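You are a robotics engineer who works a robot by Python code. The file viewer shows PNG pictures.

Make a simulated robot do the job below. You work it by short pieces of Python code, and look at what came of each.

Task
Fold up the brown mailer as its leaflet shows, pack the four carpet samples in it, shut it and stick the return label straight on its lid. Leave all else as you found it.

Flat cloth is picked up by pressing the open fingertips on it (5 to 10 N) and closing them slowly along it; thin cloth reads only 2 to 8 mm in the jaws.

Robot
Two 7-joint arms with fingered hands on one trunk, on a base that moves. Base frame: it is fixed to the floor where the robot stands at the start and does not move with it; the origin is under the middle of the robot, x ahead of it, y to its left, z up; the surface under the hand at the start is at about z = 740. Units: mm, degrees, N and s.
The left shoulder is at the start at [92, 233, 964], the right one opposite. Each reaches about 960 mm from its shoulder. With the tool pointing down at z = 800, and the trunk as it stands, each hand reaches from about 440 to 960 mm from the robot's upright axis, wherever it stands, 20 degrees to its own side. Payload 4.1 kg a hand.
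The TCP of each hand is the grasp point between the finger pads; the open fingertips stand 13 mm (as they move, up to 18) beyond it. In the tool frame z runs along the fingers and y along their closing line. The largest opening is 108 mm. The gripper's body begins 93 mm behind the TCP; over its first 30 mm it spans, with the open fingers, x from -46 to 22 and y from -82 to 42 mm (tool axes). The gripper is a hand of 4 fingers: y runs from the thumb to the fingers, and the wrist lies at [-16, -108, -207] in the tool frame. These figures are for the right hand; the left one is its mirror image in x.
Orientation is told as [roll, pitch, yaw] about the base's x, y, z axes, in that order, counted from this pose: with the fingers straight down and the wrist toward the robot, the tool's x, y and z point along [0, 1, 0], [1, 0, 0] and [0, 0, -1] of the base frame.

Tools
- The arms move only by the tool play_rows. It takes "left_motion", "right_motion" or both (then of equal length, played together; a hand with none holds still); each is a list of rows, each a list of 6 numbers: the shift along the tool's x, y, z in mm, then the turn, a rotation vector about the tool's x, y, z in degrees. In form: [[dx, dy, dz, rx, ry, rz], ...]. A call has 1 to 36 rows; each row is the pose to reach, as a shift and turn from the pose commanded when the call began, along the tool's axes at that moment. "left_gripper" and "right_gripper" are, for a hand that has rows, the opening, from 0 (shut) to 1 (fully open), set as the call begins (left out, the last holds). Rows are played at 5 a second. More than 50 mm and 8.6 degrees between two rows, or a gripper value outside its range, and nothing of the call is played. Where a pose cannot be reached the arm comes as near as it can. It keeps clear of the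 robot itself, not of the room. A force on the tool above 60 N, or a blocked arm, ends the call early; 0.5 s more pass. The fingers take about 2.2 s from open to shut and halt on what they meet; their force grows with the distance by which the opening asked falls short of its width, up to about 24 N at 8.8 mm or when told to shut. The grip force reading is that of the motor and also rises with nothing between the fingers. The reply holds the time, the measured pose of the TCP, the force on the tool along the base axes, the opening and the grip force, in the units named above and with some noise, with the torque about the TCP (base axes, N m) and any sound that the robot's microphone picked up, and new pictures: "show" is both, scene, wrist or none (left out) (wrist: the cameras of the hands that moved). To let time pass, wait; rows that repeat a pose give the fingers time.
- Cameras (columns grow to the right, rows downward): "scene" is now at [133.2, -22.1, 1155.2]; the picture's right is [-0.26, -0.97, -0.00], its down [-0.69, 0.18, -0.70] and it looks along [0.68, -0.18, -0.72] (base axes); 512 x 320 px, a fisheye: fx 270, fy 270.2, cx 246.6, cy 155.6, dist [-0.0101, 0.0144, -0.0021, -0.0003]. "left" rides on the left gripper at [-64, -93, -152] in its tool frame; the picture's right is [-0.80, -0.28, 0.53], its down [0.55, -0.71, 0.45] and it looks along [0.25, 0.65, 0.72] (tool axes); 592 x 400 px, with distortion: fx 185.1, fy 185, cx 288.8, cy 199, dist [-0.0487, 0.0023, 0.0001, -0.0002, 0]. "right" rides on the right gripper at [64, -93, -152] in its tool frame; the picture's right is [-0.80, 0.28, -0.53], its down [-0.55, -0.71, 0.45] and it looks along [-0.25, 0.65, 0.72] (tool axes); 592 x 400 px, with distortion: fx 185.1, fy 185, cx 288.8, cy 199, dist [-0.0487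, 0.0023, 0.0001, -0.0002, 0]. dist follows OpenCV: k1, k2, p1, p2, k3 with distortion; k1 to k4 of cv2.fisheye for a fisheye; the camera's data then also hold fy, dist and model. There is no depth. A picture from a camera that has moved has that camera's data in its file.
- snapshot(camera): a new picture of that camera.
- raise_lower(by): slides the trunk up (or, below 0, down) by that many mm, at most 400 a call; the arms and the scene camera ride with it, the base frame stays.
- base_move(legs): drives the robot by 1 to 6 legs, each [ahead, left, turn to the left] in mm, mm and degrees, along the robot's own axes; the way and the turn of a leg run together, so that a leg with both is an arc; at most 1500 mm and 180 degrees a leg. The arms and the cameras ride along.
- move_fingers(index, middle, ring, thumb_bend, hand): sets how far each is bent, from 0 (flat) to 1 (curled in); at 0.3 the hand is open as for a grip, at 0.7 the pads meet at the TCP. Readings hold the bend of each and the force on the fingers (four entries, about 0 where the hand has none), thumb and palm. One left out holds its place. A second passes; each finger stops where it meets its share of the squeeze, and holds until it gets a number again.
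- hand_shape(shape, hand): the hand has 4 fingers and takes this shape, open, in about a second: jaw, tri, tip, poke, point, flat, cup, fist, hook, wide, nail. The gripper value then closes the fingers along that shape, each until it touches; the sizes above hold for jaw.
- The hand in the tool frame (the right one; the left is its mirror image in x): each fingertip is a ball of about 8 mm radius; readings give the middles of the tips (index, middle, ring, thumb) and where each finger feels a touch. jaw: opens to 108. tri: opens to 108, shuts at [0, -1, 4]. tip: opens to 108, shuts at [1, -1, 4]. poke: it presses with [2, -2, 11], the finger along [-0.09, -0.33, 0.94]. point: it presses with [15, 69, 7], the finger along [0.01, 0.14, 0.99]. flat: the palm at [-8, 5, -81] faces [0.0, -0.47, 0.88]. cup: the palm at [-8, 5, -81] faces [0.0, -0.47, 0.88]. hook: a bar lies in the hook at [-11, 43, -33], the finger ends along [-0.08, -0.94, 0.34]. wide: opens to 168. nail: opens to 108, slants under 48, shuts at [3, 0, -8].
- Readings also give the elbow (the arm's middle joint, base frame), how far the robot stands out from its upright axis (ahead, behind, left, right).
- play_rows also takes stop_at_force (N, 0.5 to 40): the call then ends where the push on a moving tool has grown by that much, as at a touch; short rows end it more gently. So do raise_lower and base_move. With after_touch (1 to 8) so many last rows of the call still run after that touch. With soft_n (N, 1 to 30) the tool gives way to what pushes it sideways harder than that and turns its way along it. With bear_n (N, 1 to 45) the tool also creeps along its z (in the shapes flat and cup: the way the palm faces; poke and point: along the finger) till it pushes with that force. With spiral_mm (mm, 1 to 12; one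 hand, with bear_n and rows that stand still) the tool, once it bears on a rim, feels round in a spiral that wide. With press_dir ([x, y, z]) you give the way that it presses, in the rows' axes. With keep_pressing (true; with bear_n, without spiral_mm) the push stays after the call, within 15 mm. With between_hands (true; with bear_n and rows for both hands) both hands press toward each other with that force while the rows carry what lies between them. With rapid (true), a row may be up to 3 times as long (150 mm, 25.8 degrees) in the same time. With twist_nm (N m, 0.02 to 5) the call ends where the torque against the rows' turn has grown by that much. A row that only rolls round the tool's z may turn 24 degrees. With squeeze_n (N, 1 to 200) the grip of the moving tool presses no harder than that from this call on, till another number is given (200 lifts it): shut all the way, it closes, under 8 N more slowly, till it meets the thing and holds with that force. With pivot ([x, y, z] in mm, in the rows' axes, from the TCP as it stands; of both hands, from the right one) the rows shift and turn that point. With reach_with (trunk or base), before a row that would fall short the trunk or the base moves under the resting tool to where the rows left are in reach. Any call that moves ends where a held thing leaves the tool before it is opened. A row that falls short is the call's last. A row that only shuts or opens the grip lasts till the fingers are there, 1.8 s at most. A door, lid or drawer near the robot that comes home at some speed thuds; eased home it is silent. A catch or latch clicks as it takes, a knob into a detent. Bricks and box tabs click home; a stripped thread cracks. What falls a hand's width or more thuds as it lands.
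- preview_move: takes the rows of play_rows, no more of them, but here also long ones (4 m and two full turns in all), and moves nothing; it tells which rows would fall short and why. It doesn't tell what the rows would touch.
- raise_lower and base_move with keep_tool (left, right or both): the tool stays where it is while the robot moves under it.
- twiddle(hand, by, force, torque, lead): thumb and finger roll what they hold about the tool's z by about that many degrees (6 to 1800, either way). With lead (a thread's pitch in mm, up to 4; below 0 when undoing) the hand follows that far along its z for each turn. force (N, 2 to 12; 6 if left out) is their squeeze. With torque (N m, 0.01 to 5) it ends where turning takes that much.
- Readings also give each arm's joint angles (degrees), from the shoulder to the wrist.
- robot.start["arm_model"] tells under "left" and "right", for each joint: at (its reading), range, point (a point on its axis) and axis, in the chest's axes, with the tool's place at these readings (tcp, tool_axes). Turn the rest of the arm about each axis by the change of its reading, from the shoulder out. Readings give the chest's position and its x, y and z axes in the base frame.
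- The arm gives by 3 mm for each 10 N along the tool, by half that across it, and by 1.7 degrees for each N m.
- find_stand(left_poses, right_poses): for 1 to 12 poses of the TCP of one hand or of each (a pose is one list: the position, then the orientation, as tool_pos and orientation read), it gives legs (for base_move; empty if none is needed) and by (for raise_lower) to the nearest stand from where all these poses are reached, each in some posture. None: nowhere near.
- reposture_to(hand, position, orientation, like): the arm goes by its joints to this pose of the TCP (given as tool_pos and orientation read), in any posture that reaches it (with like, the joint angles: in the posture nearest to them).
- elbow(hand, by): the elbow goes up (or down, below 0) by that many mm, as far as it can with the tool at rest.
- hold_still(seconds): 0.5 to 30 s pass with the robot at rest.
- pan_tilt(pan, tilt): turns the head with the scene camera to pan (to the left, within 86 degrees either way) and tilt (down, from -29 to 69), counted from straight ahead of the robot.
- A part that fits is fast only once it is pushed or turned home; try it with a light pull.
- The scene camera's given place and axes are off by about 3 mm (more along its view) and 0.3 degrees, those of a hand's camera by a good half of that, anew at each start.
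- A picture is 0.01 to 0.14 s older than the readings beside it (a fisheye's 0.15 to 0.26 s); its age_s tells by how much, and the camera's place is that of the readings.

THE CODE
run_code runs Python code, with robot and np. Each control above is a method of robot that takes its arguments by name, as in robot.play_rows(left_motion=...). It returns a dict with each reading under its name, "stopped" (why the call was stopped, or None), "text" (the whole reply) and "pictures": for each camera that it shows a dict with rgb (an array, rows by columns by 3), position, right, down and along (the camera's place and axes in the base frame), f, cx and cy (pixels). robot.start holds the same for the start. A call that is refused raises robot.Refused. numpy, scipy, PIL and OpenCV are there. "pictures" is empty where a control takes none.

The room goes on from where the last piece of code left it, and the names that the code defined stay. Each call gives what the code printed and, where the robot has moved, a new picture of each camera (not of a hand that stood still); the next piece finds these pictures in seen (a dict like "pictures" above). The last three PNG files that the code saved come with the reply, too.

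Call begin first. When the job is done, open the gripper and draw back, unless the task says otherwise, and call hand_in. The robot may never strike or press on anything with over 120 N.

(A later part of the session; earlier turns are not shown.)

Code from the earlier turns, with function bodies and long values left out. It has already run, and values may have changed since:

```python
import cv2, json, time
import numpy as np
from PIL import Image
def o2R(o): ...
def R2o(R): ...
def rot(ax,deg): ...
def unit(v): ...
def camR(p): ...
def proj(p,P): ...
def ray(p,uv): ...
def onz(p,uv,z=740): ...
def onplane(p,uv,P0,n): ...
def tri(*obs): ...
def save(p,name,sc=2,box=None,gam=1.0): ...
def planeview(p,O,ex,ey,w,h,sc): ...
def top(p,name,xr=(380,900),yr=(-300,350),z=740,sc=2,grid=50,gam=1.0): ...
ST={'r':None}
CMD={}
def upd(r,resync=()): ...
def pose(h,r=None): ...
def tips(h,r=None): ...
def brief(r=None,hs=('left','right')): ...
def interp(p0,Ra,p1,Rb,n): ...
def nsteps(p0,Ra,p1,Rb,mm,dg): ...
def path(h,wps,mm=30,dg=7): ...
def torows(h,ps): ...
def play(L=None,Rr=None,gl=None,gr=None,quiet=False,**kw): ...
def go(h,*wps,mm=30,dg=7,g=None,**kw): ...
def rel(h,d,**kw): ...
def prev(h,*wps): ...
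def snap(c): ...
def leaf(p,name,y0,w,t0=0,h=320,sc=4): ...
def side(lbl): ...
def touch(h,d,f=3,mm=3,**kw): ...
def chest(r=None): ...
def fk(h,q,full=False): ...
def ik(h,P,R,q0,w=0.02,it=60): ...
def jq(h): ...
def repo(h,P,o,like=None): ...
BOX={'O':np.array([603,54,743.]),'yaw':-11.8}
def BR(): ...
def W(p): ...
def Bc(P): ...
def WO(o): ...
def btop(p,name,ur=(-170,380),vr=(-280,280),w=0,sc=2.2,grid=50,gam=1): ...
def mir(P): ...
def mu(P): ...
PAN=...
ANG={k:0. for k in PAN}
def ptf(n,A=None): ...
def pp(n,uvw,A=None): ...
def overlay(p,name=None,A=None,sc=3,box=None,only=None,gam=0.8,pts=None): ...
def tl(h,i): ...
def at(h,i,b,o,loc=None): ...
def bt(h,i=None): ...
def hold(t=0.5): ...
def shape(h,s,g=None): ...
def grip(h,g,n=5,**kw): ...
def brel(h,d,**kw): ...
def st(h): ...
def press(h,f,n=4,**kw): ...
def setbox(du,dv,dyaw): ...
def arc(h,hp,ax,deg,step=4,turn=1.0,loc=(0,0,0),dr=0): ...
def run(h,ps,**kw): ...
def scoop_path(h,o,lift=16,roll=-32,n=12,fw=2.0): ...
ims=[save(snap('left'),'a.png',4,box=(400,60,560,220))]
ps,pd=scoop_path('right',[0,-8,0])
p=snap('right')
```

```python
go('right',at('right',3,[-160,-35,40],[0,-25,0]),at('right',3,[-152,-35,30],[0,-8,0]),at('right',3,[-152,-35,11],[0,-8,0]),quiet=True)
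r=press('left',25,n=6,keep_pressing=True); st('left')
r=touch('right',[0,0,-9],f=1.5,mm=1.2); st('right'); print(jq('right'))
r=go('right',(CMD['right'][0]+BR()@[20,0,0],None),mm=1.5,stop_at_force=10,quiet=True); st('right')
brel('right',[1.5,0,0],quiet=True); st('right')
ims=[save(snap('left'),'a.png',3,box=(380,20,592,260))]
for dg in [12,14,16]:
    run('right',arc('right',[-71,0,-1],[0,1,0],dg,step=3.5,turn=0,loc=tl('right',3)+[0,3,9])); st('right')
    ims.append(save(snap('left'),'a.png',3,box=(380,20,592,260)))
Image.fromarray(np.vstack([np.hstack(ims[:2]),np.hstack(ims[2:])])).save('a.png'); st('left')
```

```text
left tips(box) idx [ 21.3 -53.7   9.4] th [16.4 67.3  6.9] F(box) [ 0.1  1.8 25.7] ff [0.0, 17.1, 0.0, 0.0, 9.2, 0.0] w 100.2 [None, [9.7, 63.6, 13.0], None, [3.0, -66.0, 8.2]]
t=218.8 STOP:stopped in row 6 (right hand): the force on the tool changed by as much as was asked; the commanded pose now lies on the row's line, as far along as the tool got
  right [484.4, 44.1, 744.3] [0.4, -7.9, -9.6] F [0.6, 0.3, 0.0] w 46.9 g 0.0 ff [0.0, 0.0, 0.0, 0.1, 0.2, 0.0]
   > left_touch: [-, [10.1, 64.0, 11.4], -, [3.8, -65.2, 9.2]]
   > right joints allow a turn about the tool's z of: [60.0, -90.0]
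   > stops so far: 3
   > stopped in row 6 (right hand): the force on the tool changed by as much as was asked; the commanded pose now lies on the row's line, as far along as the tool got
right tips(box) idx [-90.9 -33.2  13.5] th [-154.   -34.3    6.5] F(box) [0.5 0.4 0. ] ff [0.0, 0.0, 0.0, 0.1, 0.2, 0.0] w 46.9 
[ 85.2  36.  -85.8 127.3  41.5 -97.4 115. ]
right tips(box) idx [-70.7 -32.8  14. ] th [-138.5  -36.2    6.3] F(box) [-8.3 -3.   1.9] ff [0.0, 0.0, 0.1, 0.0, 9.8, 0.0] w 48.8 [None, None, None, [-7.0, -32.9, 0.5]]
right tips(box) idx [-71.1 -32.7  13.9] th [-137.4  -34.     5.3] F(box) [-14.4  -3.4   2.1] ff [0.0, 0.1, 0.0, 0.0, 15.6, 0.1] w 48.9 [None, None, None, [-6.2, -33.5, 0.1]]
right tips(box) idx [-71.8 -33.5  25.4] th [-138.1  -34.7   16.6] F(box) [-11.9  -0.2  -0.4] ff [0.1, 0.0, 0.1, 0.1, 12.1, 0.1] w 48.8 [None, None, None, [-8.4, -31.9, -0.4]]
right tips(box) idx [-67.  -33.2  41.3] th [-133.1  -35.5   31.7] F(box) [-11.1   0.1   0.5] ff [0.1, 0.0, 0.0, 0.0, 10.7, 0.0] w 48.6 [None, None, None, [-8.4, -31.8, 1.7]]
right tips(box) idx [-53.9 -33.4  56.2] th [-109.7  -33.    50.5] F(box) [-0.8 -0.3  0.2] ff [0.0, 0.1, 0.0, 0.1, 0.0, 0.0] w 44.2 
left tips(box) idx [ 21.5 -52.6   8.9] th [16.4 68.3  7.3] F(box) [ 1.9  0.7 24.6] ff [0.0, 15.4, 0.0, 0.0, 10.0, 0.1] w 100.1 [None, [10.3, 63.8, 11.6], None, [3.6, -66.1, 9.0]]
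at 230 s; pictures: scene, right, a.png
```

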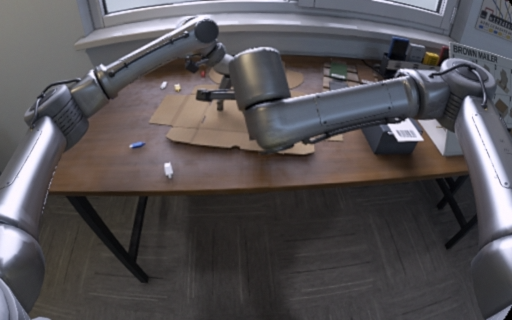

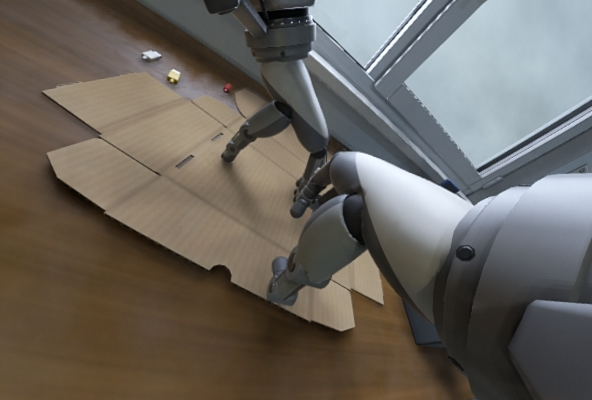

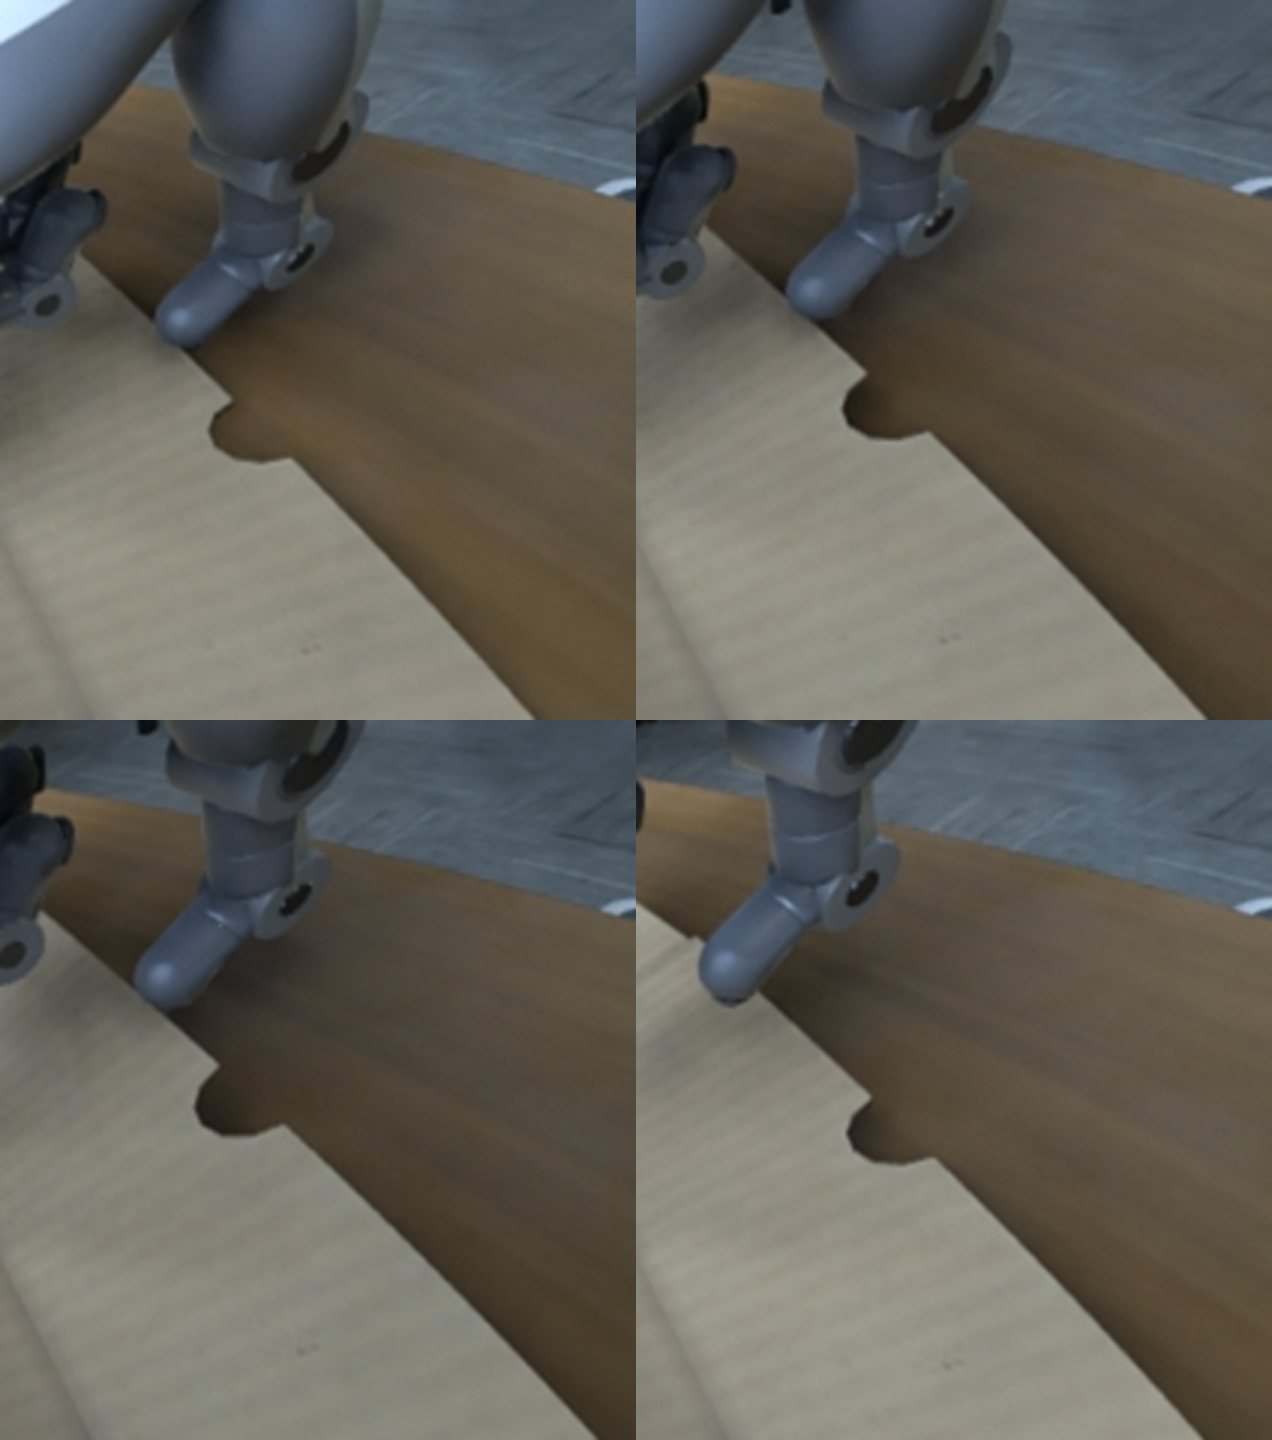

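```python
go('right',at('right',3,[-175,-35,45],[0,-8,0]),quiet=True); hold()
pr=snap('right'); pl=snap('left'); ps_=snap('scene')
overlay(pr,'a.png',A={'F':12},sc=3,box=(0,40,420,340))
overlay(pl,'b.png',A={'F':12},sc=3,box=(250,40,592,400));
```

```text
at 235 s; pictures: scene, right, a.png, b.png
```

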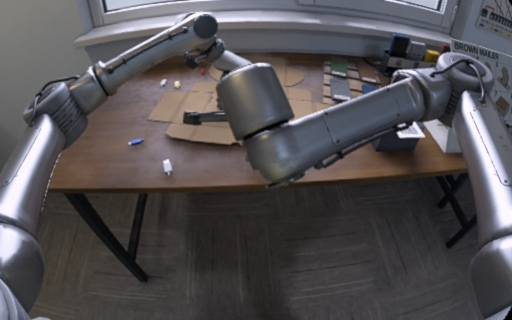

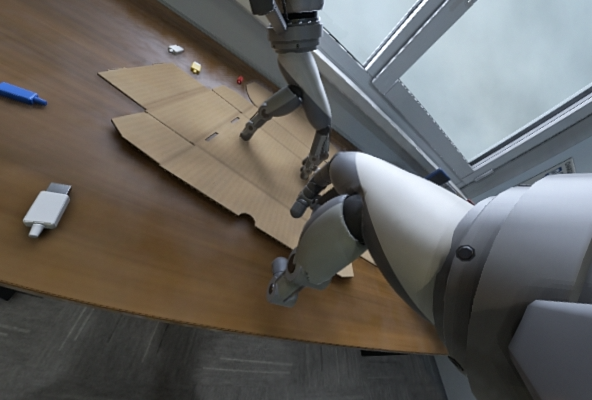

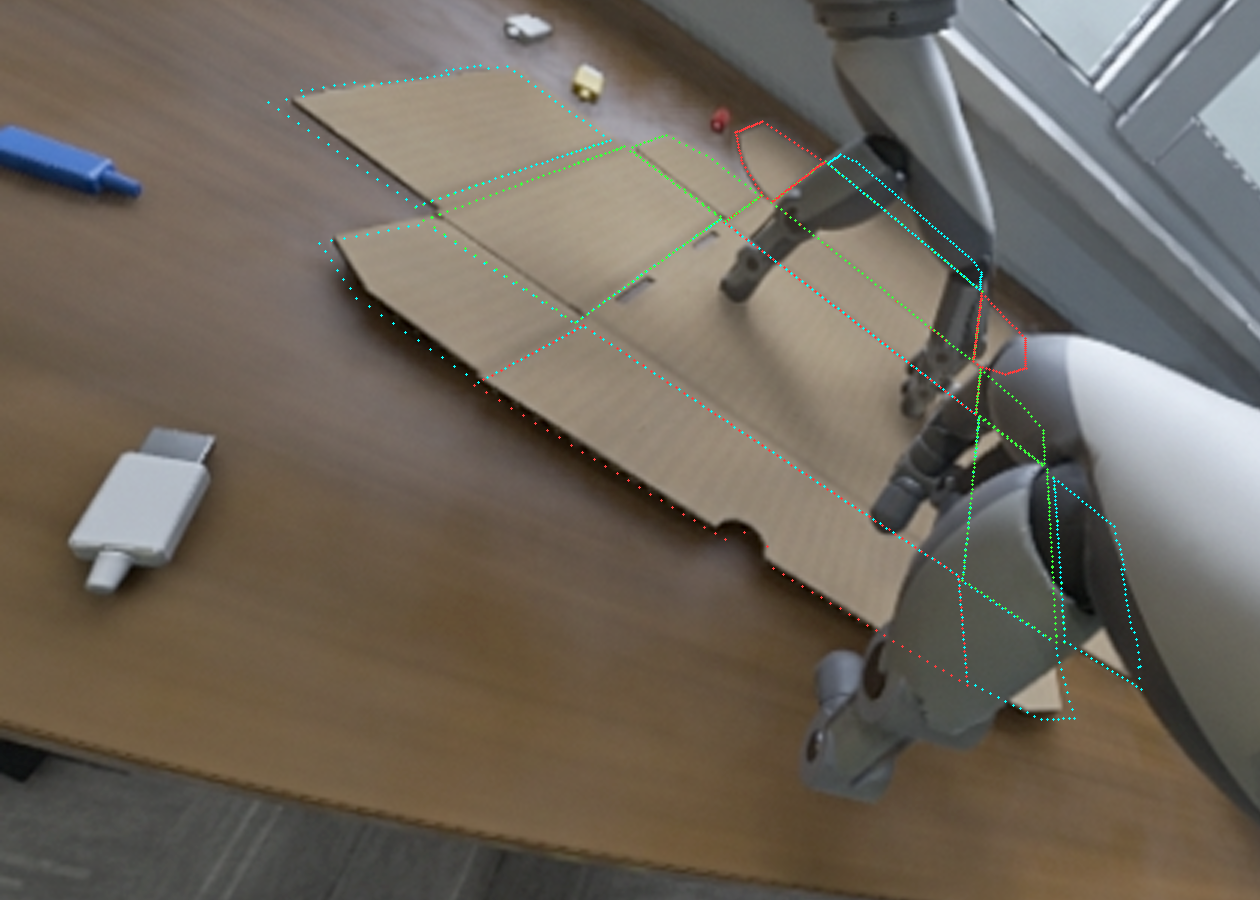

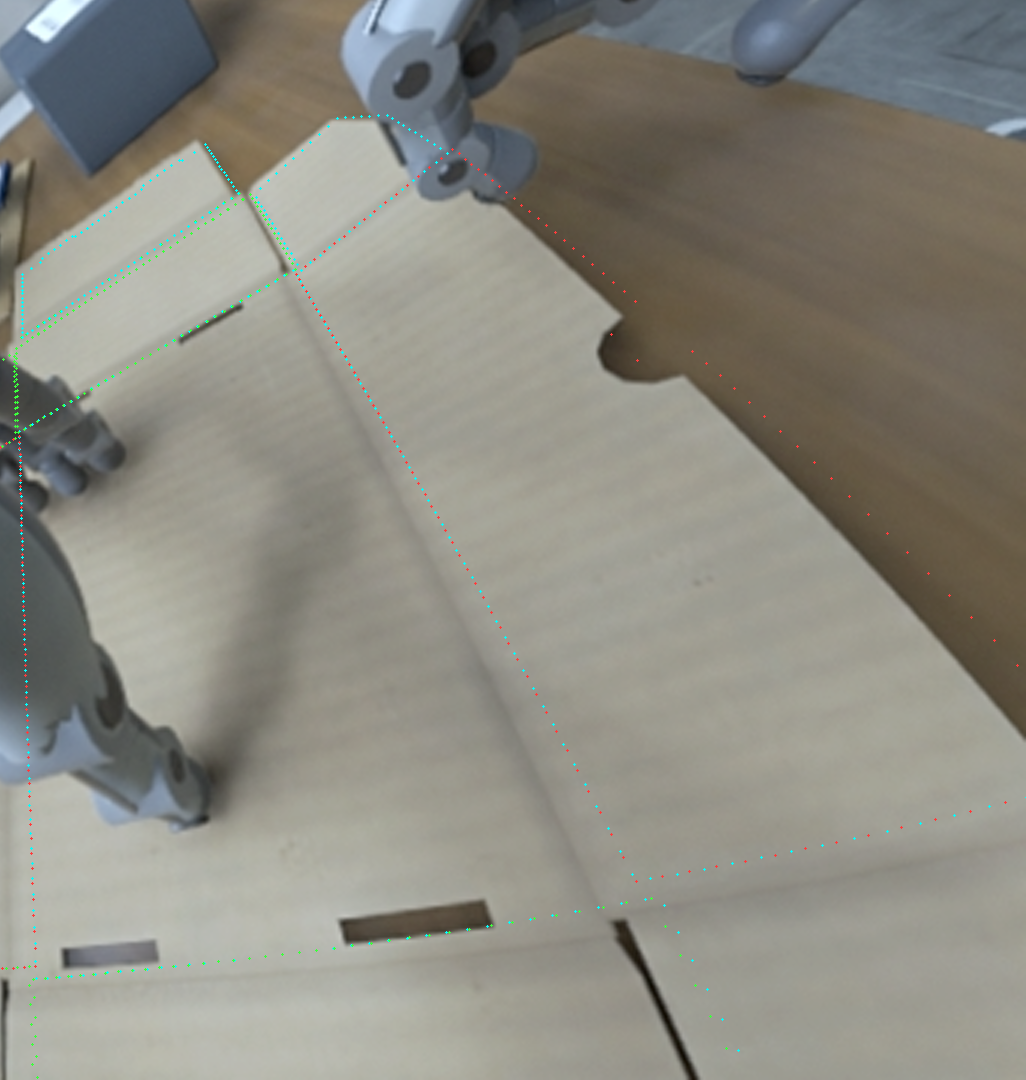

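```python
setbox(4,0,0)
brel('left',[0,0,18],mm=6,quiet=True)
go('left',(W([15,90,28]),WO([0,-2.5,-80])),(W([15,90,16]),None),quiet=True)
r=touch('left',[0,0,-10],f=3,mm=2)
r=press('left',18,n=6,keep_pressing=True); st('left')
go('right',at('right',3,[-158,-45,30],[0,-8,0]),at('right',3,[-158,-45,7.5],[0,-8,0]),quiet=True)
r=go('right',(CMD['right'][0]+BR()@[16,0,0],None),mm=1.5,stop_at_force=3.5,quiet=True); st('right'); print(ST['r']['right_fingertips'][3])
save(snap('left'),'a.png',3,box=(330,20,592,260));
```

```text
{'O': array([612.6,  56.1, 743. ]), 'yaw': -9.5}
t=240.7 STOP:stopped in row 2 (left hand): the force on the tool changed by as much as was asked; the commanded pose now lies on the row's line, as far along as the tool got
  left [640.9, 145.2, 754.4] [-0.9, -1.4, -89.6] F [-0.4, 0.8, 1.4] w 103.0 g 0.1 ff [0.0, 0.6, 0.0, 0.1, 0.3, 0.0]
   > left_touch: [-, [14.8, 64.6, 12.7], -, -]
   > left joints allow a turn about the tool's z of: [60.0, -220.0]
   > stops so far: 3
   > stopped in row 2 (left hand): the force on the tool changed by as much as was asked; the commanded pose now lies on the row's line, as far along as the tool got
left tips(box) idx [14.2 32.1  9.4] th [  9.1 155.9   9.2] F(box) [-2.7  3.7 20.1] ff [0.1, 10.8, 0.0, 0.0, 8.9, 0.0] w 100.1 [None, [12.5, 65.0, 12.2], None, [5.7, -68.5, 8.4]]
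right tips(box) idx [-80.1 -43.   14.9] th [-144.3  -44.6    6.2] F(box) [-3.2 -0.2  0.1] ff [0.0, 0.0, 0.0, 0.0, 2.3, 0.1] w 48.1 [None, None, None, [-1.5, -27.1, -8.2]]
[-1.8, -33.8, -8.3]
at 248 s; pictures: scene, right, left, a.png
```

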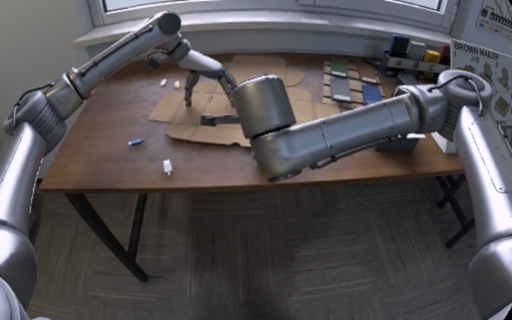

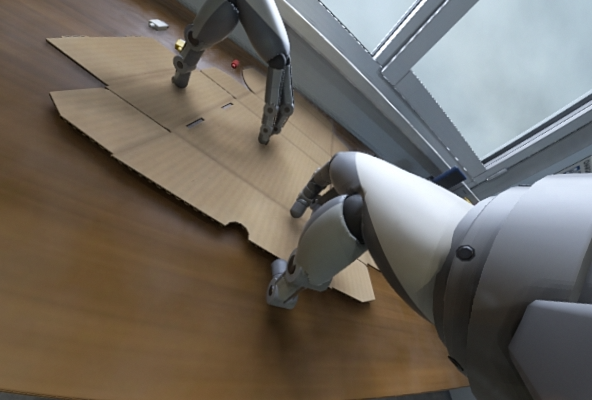

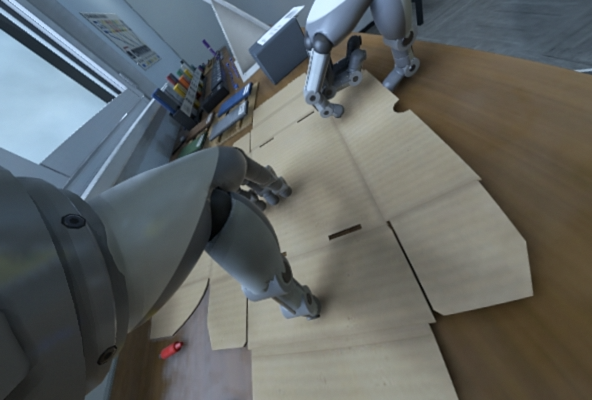

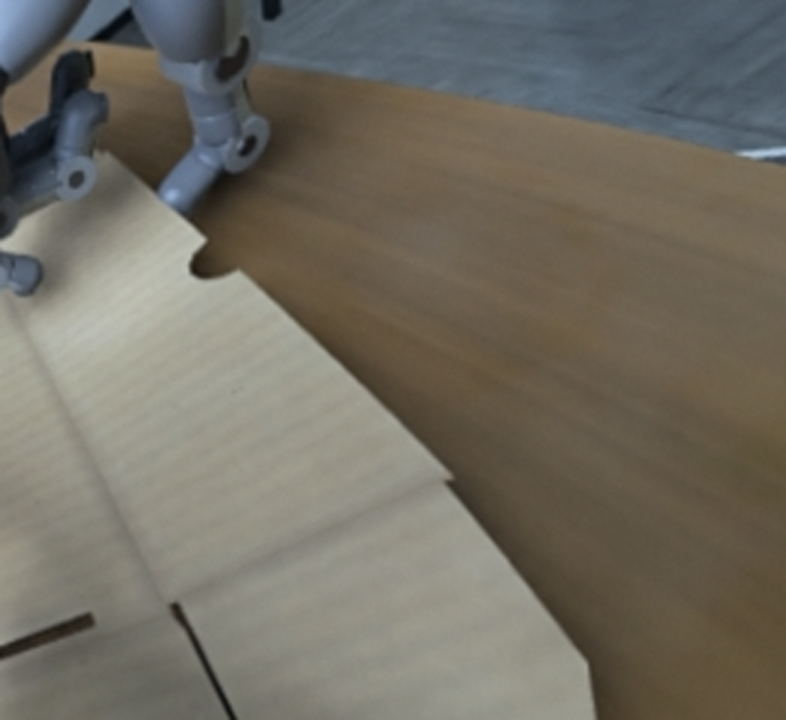

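```python
def foldpt(hp,out,th,rho,n):
    out=np.array(out,float); t=np.radians(th); z=np.array([0,0,1.])
    return np.array(hp,float)+rho*(np.cos(t)*out+np.sin(t)*z)+n*(np.sin(t)*out-np.cos(t)*z)
def follow(h,i,pts,o,loc=None,mm=5,**kw):
    loc=tl(h,i) if loc is None else loc
    kw.setdefault('quiet',True)
    return go(h,*[at(h,i,b,o,loc) for b in pts],mm=mm,**kw)
TH=np.array([-1.8,-32.5,-9.0])
hp=[-71,-45,0]; out=[-1,0,0]
ims=[]
E=lambda th: foldpt(hp,out,th,64.5,0)
follow('right',3,[E(t)+[-7.7,0,-1.5] for t in range(10,41,5)],[0,-8,0],TH); st('right')
ims.append(save(snap('left'),'a.png',2,box=(280,0,592,330)))
follow('right',3,[foldpt(hp,out,t,rh,n) for t,rh,n in[(45,67,7.5),(50,65,8.5),(55,62,9.5),(60,59,10),(65,57,10)]],[0,-8,0],TH); st('right')
ims.append(save(snap('left'),'a.png',2,box=(280,0,592,330)))
follow('right',3,[foldpt(hp,out,t,56,10) for t in range(70,91,5)],[0,-8,0],TH); hold(); st('right'); print(ST['r']['right_mean force'])
p1=snap('left'); ims.append(save(p1,'a.png',2,box=(280,0,592,330)))
Image.fromarray(np.hstack(ims)).save('a.png')
```

```text
right tips(box) idx [-65.9 -42.   48.4] th [-129.5  -43.4   40.5] F(box) [-5.8 -1.  -0.6] ff [0.1, 0.1, 0.0, 0.0, 7.6, 0.0] w 48.1 [None, None, None, [-4.8, -27.6, -1.4]]
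right tips(box) idx [-43.7 -45.3  59.3] th [-110.   -47.3   51.3] F(box) [-13.3  -5.4   7.7] ff [0.1, 0.0, 0.1, 0.0, 19.8, 0.1] w 48.1 [None, None, None, [-3.1, -32.2, -3.0]]
right tips(box) idx [-18.1 -42.2  65.5] th [-78.2 -43.3  58.5] F(box) [-2.6  0.5  1.4] ff [0.1, 0.0, 0.1, 0.1, 2.4, 0.0] w 45.6 [None, None, None, [-0.6, -23.3, -10.4]]
[-2.72, -0.03, 0.94]
at 259 s; pictures: scene, right, a.png
```

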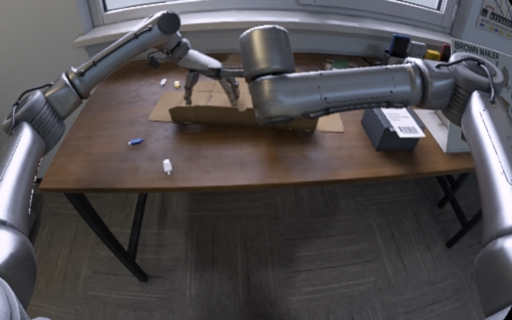

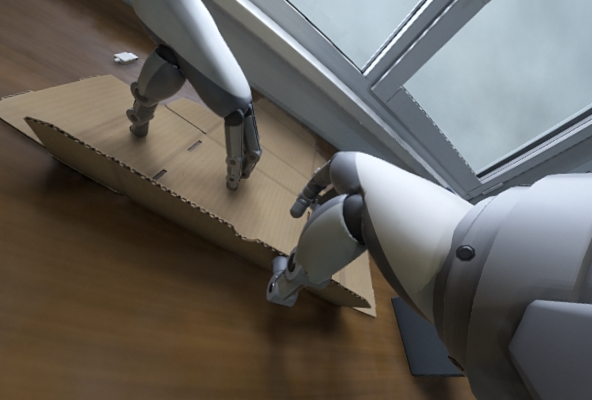

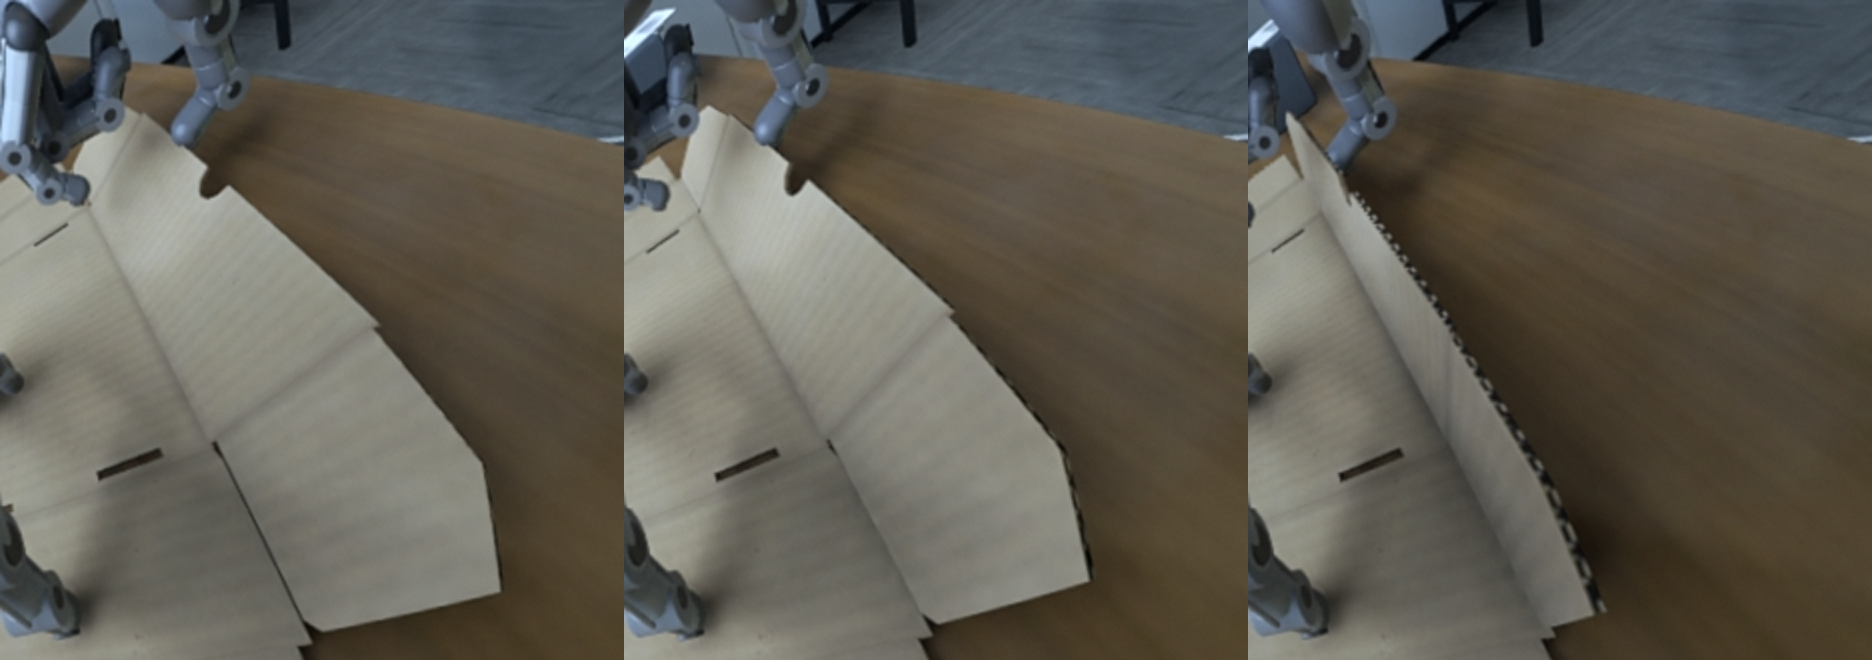

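```python
def protr(p,items,name,sc=3,box=None,A=None,only=('base','L','R'),gam=0.8):
    im=overlay(p,None,A=A,sc=sc,only=only,gam=gam)
    for n,hn,uv,rng in items:
        for a in rng:
            q=(proj(p,W(pp(n,uv,{**(A or {}),hn:a})))+.5)*sc-.5
            if np.all(np.isfinite(q)) and np.abs(q).max()<1e4:
                cv2.circle(im,(int(q[0]),int(q[1])),2,(255,0,255),-1)
                if a%10==0: cv2.putText(im,str(a),(int(q[0])+4,int(q[1])+4),0,0.4,(255,255,0),1)
    if box: im=im[int(box[1]*sc):int(box[3]*sc),int(box[0]*sc):int(box[2]*sc)]
    if name: Image.fromarray(im).save(name)
    return im
follow('right',3,[[-100,-45,56],[-135,-45,50]],[0,-8,0],TH); hold(1)
p2=snap('left')
it=[('F','F',(-142,104),range(30,130,5)),('F','F',(-142,10),range(30,130,5)),('F','F',(-142,-104),range(30,130,5))]
Image.fromarray(np.hstack([protr(p,it,None,box=(290,20,560,360)) for p in(p1,p2)])).save('a.png')
```

```text
at 265 s; pictures: scene, right, a.png
```

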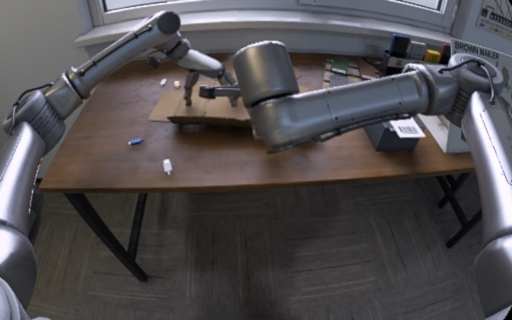

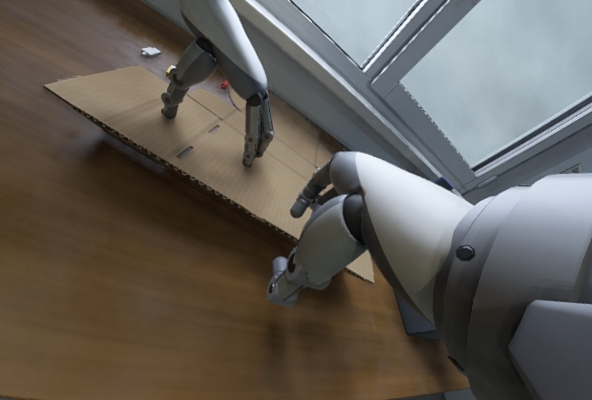

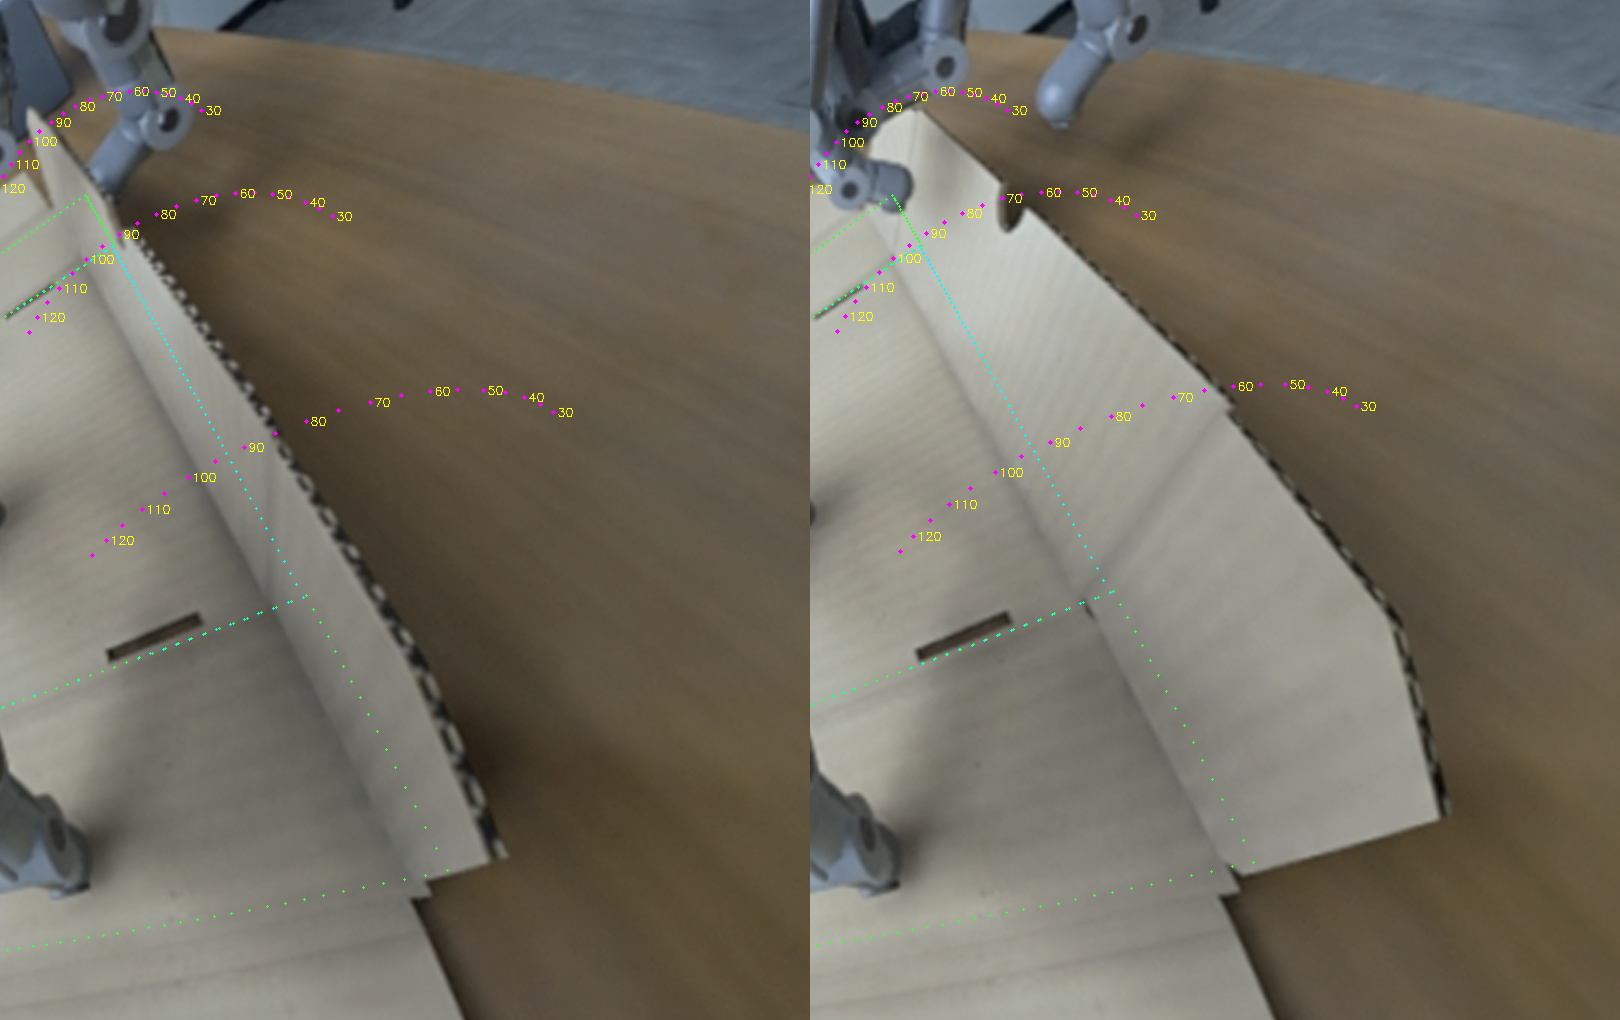

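```python
from scipy.optimize import least_squares
def fit(obs,free=('u','v','yaw'),apply=True,A0=None):
    O0=BOX['O'].copy(); y0=BOX['yaw']; R_=BR(); A0={**ANG,**(A0 or {})}
    def st_(x):
        d=dict(zip(free,x)); A=dict(A0); A.update({k:v for k,v in d.items() if k in PAN})
        return O0+R_@[d.get('u',0),d.get('v',0),d.get('w',0)],y0+d.get('yaw',0),A
    def f(x):
        O,y,A=st_(x); Rz=rot('z',y); res=[]
        for p,px,n,uv in obs:
            X=Rz@pp(n,uv,A)+O; r_=ray(p,px); d=X-p['position']; res+=list(d-r_*(d@r_))
        return np.array(res)
    s=least_squares(f,[A0.get(k,0.) if k in PAN else 0. for k in free])
    print({k:round(float(v),1) for k,v in zip(free,s.x)},'res mm',np.linalg.norm(s.fun.reshape(-1,3),axis=1))
    if apply:
        O,y,A=st_(s.x); BOX['O']=O; BOX['yaw']=y; ANG.update(A); print(BOX)
    return s.x
def PX(box,sc,off=(0,0)): return lambda x,y:((x-off[0]+.5)/sc-.5+box[0],(y-off[1]+.5)/sc-.5+box[1])
q=PX((290,20),3,(810,0))
obs=[(p2,q(919,656),'base',(-24,100)),(p2,q(1009,617),'base',(-55,100)),(p2,q(1240,891),'L',(-75.5,175)),(p2,q(815,319),'base',(-24,-100)),(p2,q(866,287),'base',(-55,-100)),(p2,q(1231,406),'F',(-142,104)),(p2,q(1025,209),'F',(-142,10)),(p2,q(1440,818),'FL',(-124,173))]
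fit(obs,('u','v','yaw','w','F','FL'),apply=False,A0={'F':55})
fit(obs,('u','v','yaw','F','FL'),apply=False,A0={'F':55})
pr=snap('right'); overlay(pr,'a.png',A={'F':56},sc=3,box=(0,0,420,330));
```

```text
{'u': 10.4, 'v': 6.6, 'yaw': 1.6, 'w': 3.7, 'F': 55.4, 'FL': -0.2} res mm [0.8 0.6 0.4 1.3 0.2 0.9 1.  0.4]
{'u': 10.4, 'v': 4.8, 'yaw': 1.7, 'F': 55.3, 'FL': -1.4} res mm [0.4 1.  2.1 3.7 2.5 1.4 1.7 1.3]
at 267 s; pictures: a.png
```

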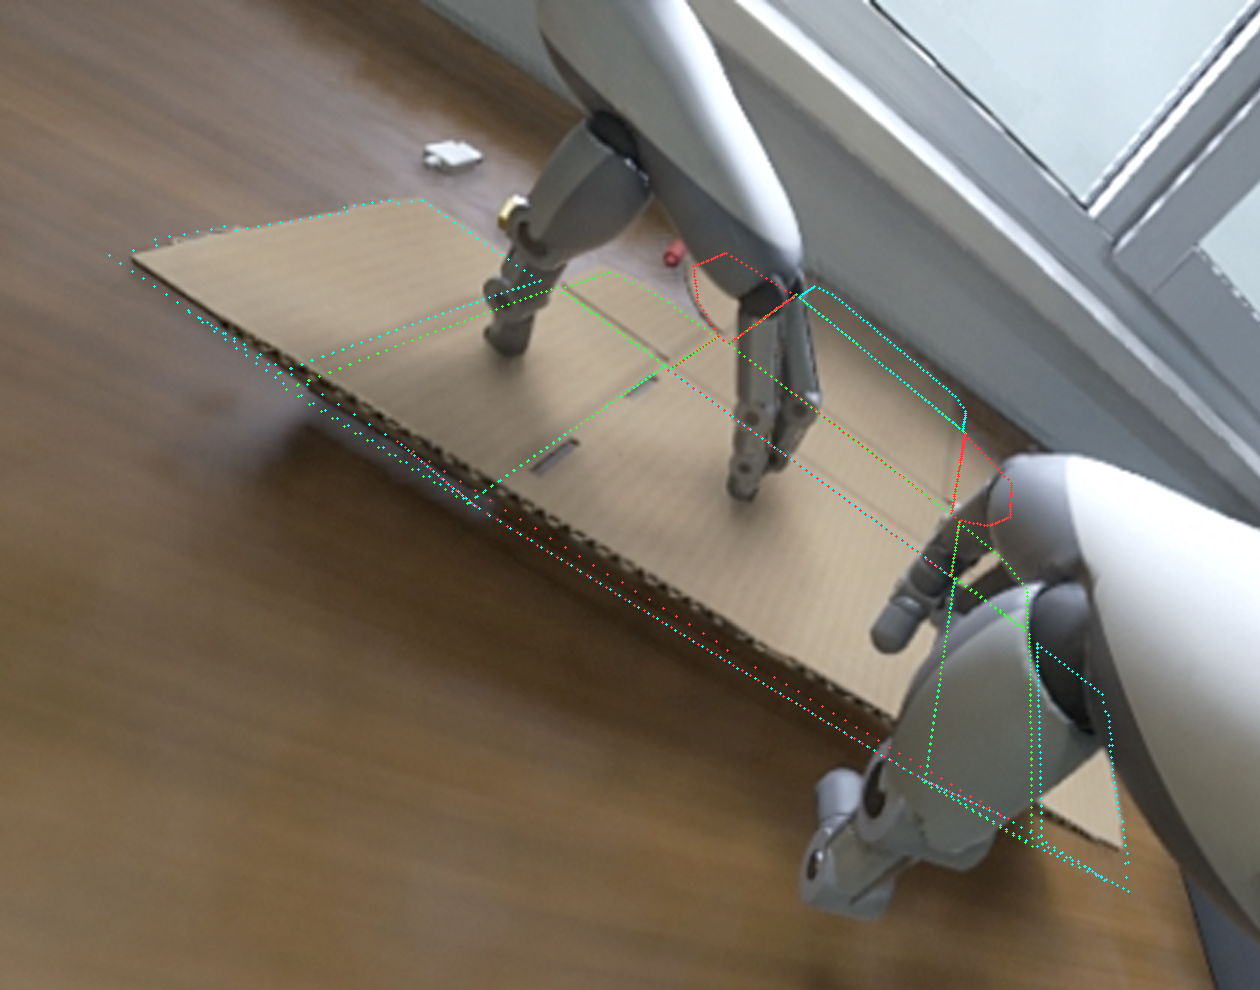

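```python
setbox(9.5,3,1.6)
hp=[-73.5,-45,0]
follow('right',3,[foldpt(hp,out,45,57,12)]+[foldpt(hp,out,t,56,10) for t in range(55,111,5)],[0,-8,0],TH,mm=7); hold(1); st('right'); print(ST['r']['right_mean force'])
p1=snap('left')
follow('right',3,[foldpt(hp,out,t,57,11) for t in range(100,59,-10)],[0,-8,0],TH,mm=8); hold(1)
p2=snap('left')
Image.fromarray(np.hstack([save(p,'a.png',3,box=(260,20,530,360)) for p in(p1,p2)])).save('a.png')
```

```text
{'O': array([622.5,  57.5, 743. ]), 'yaw': -7.9}
right tips(box) idx [  0.4 -45.2  65. ] th [-61.3 -46.6  58.2] F(box) [-3.  -0.5 -0.5] ff [0.0, 0.0, 0.1, 0.0, 3.3, 0.0] w 48.1 [None, None, None, [-6.3, -25.7, -0.7]]
[-3.79, 0.55, -0.77]
at 279 s; pictures: scene, right, a.png
```

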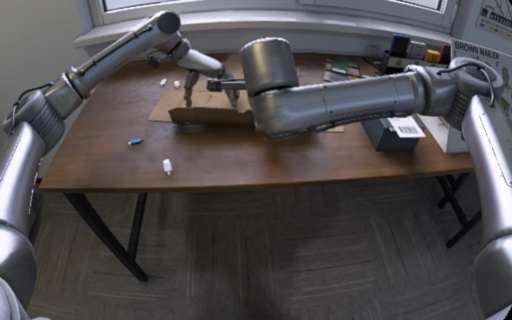

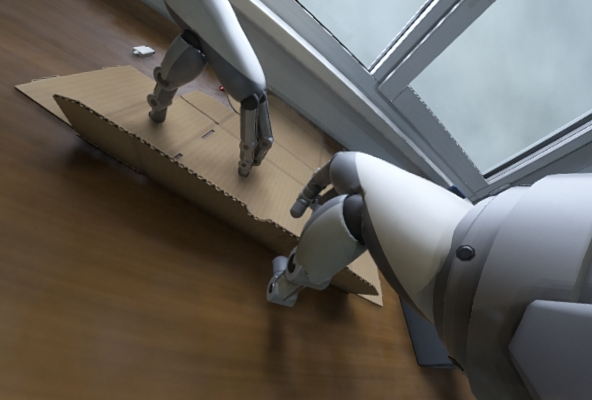

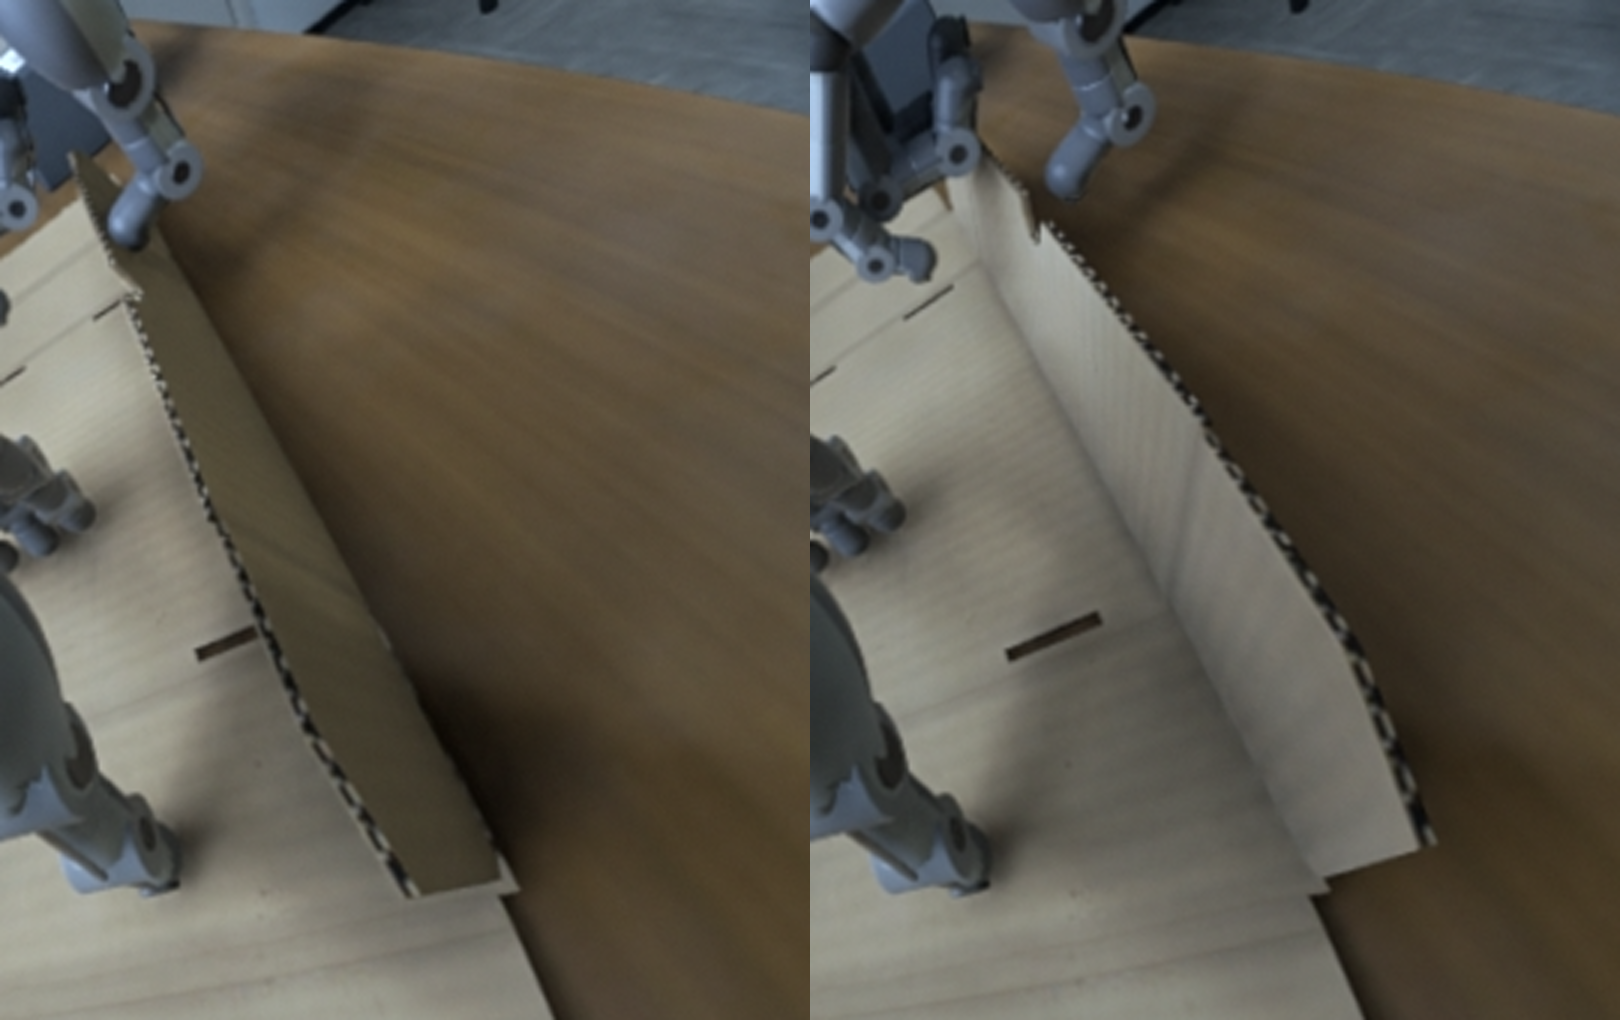

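```python
q=PX((260,20),3,(810,0))
bo=lambda p:[(p,q(1008,655),'base',(-24,100)),(p,q(1099,617),'base',(-55,100)),(p,q(1328,891),'L',(-75.5,175)),(p,q(905,319),'base',(-24,-100)),(p,q(952,287),'base',(-55,-100))]
fit(bo(p2)+[(p2,q(1042,228),'F',(-142,10)),(p2,q(1421,846),'FL',(-124,173))],('u','v','yaw','w','F'),apply=False,A0={'F':75})
fit(bo(p1)+[(p1,q(810+122,298),'F',(-142,10)),(p1,q(810+404,898),'FL',(-124,173))],('u','v','yaw','w','F'),apply=False,A0={'F':105})
```

```text
{'u': 1.4, 'v': 3.3, 'yaw': 0.2, 'w': 3.7, 'F': 74.5} res mm [0.8 0.3 0.5 1.4 1.4 2.2 0.2]
{'u': 1.1, 'v': 3.6, 'yaw': 0.1, 'w': 4.4, 'F': 107.7} res mm [0.8 0.5 0.4 0.9 1.1 0.9 0.4]
at 279 s; pictures: none, as the robot has not moved
```

```python
follow('right',3,[foldpt(hp,out,t,55,10) for t in list(range(70,126,5))+[129]],[0,-8,0],TH,mm=7); hold(1); st('right'); print(ST['r']['right_mean force'])
p1=snap('left')
follow('right',3,[foldpt(hp,out,t,56,11) for t in range(120,69,-10)],[0,-8,0],TH,mm=8); hold(1)
p2=snap('left')
setbox(0,0,0); 
def calp(p,d):
    p=dict(p); p['position']=p['position']-BR()@np.array(d,float); return p
it=[('F','F',(-142,10),range(60,140,2)),('FL','F',(-124,173),range(60,140,2))]
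Image.fromarray(np.hstack([protr(calp(p,[1.3,3.4,4]),it,None,box=(260,20,530,360)) for p in(p1,p2)])).save('a.png')
```

```text
right tips(box) idx [ 15.8 -43.3  57.5] th [-45.7 -45.   50. ] F(box) [-3.9 -0.   1.9] ff [0.1, 0.1, 0.1, 0.1, 4.1, 0.1] w 48.3 [None, None, None, [-6.8, -27.1, 0.0]]
[-4.44, 0.48, 0.96]
{'O': array([622.5,  57.5, 743. ]), 'yaw': -7.9}
at 291 s; pictures: scene, right, a.png
```

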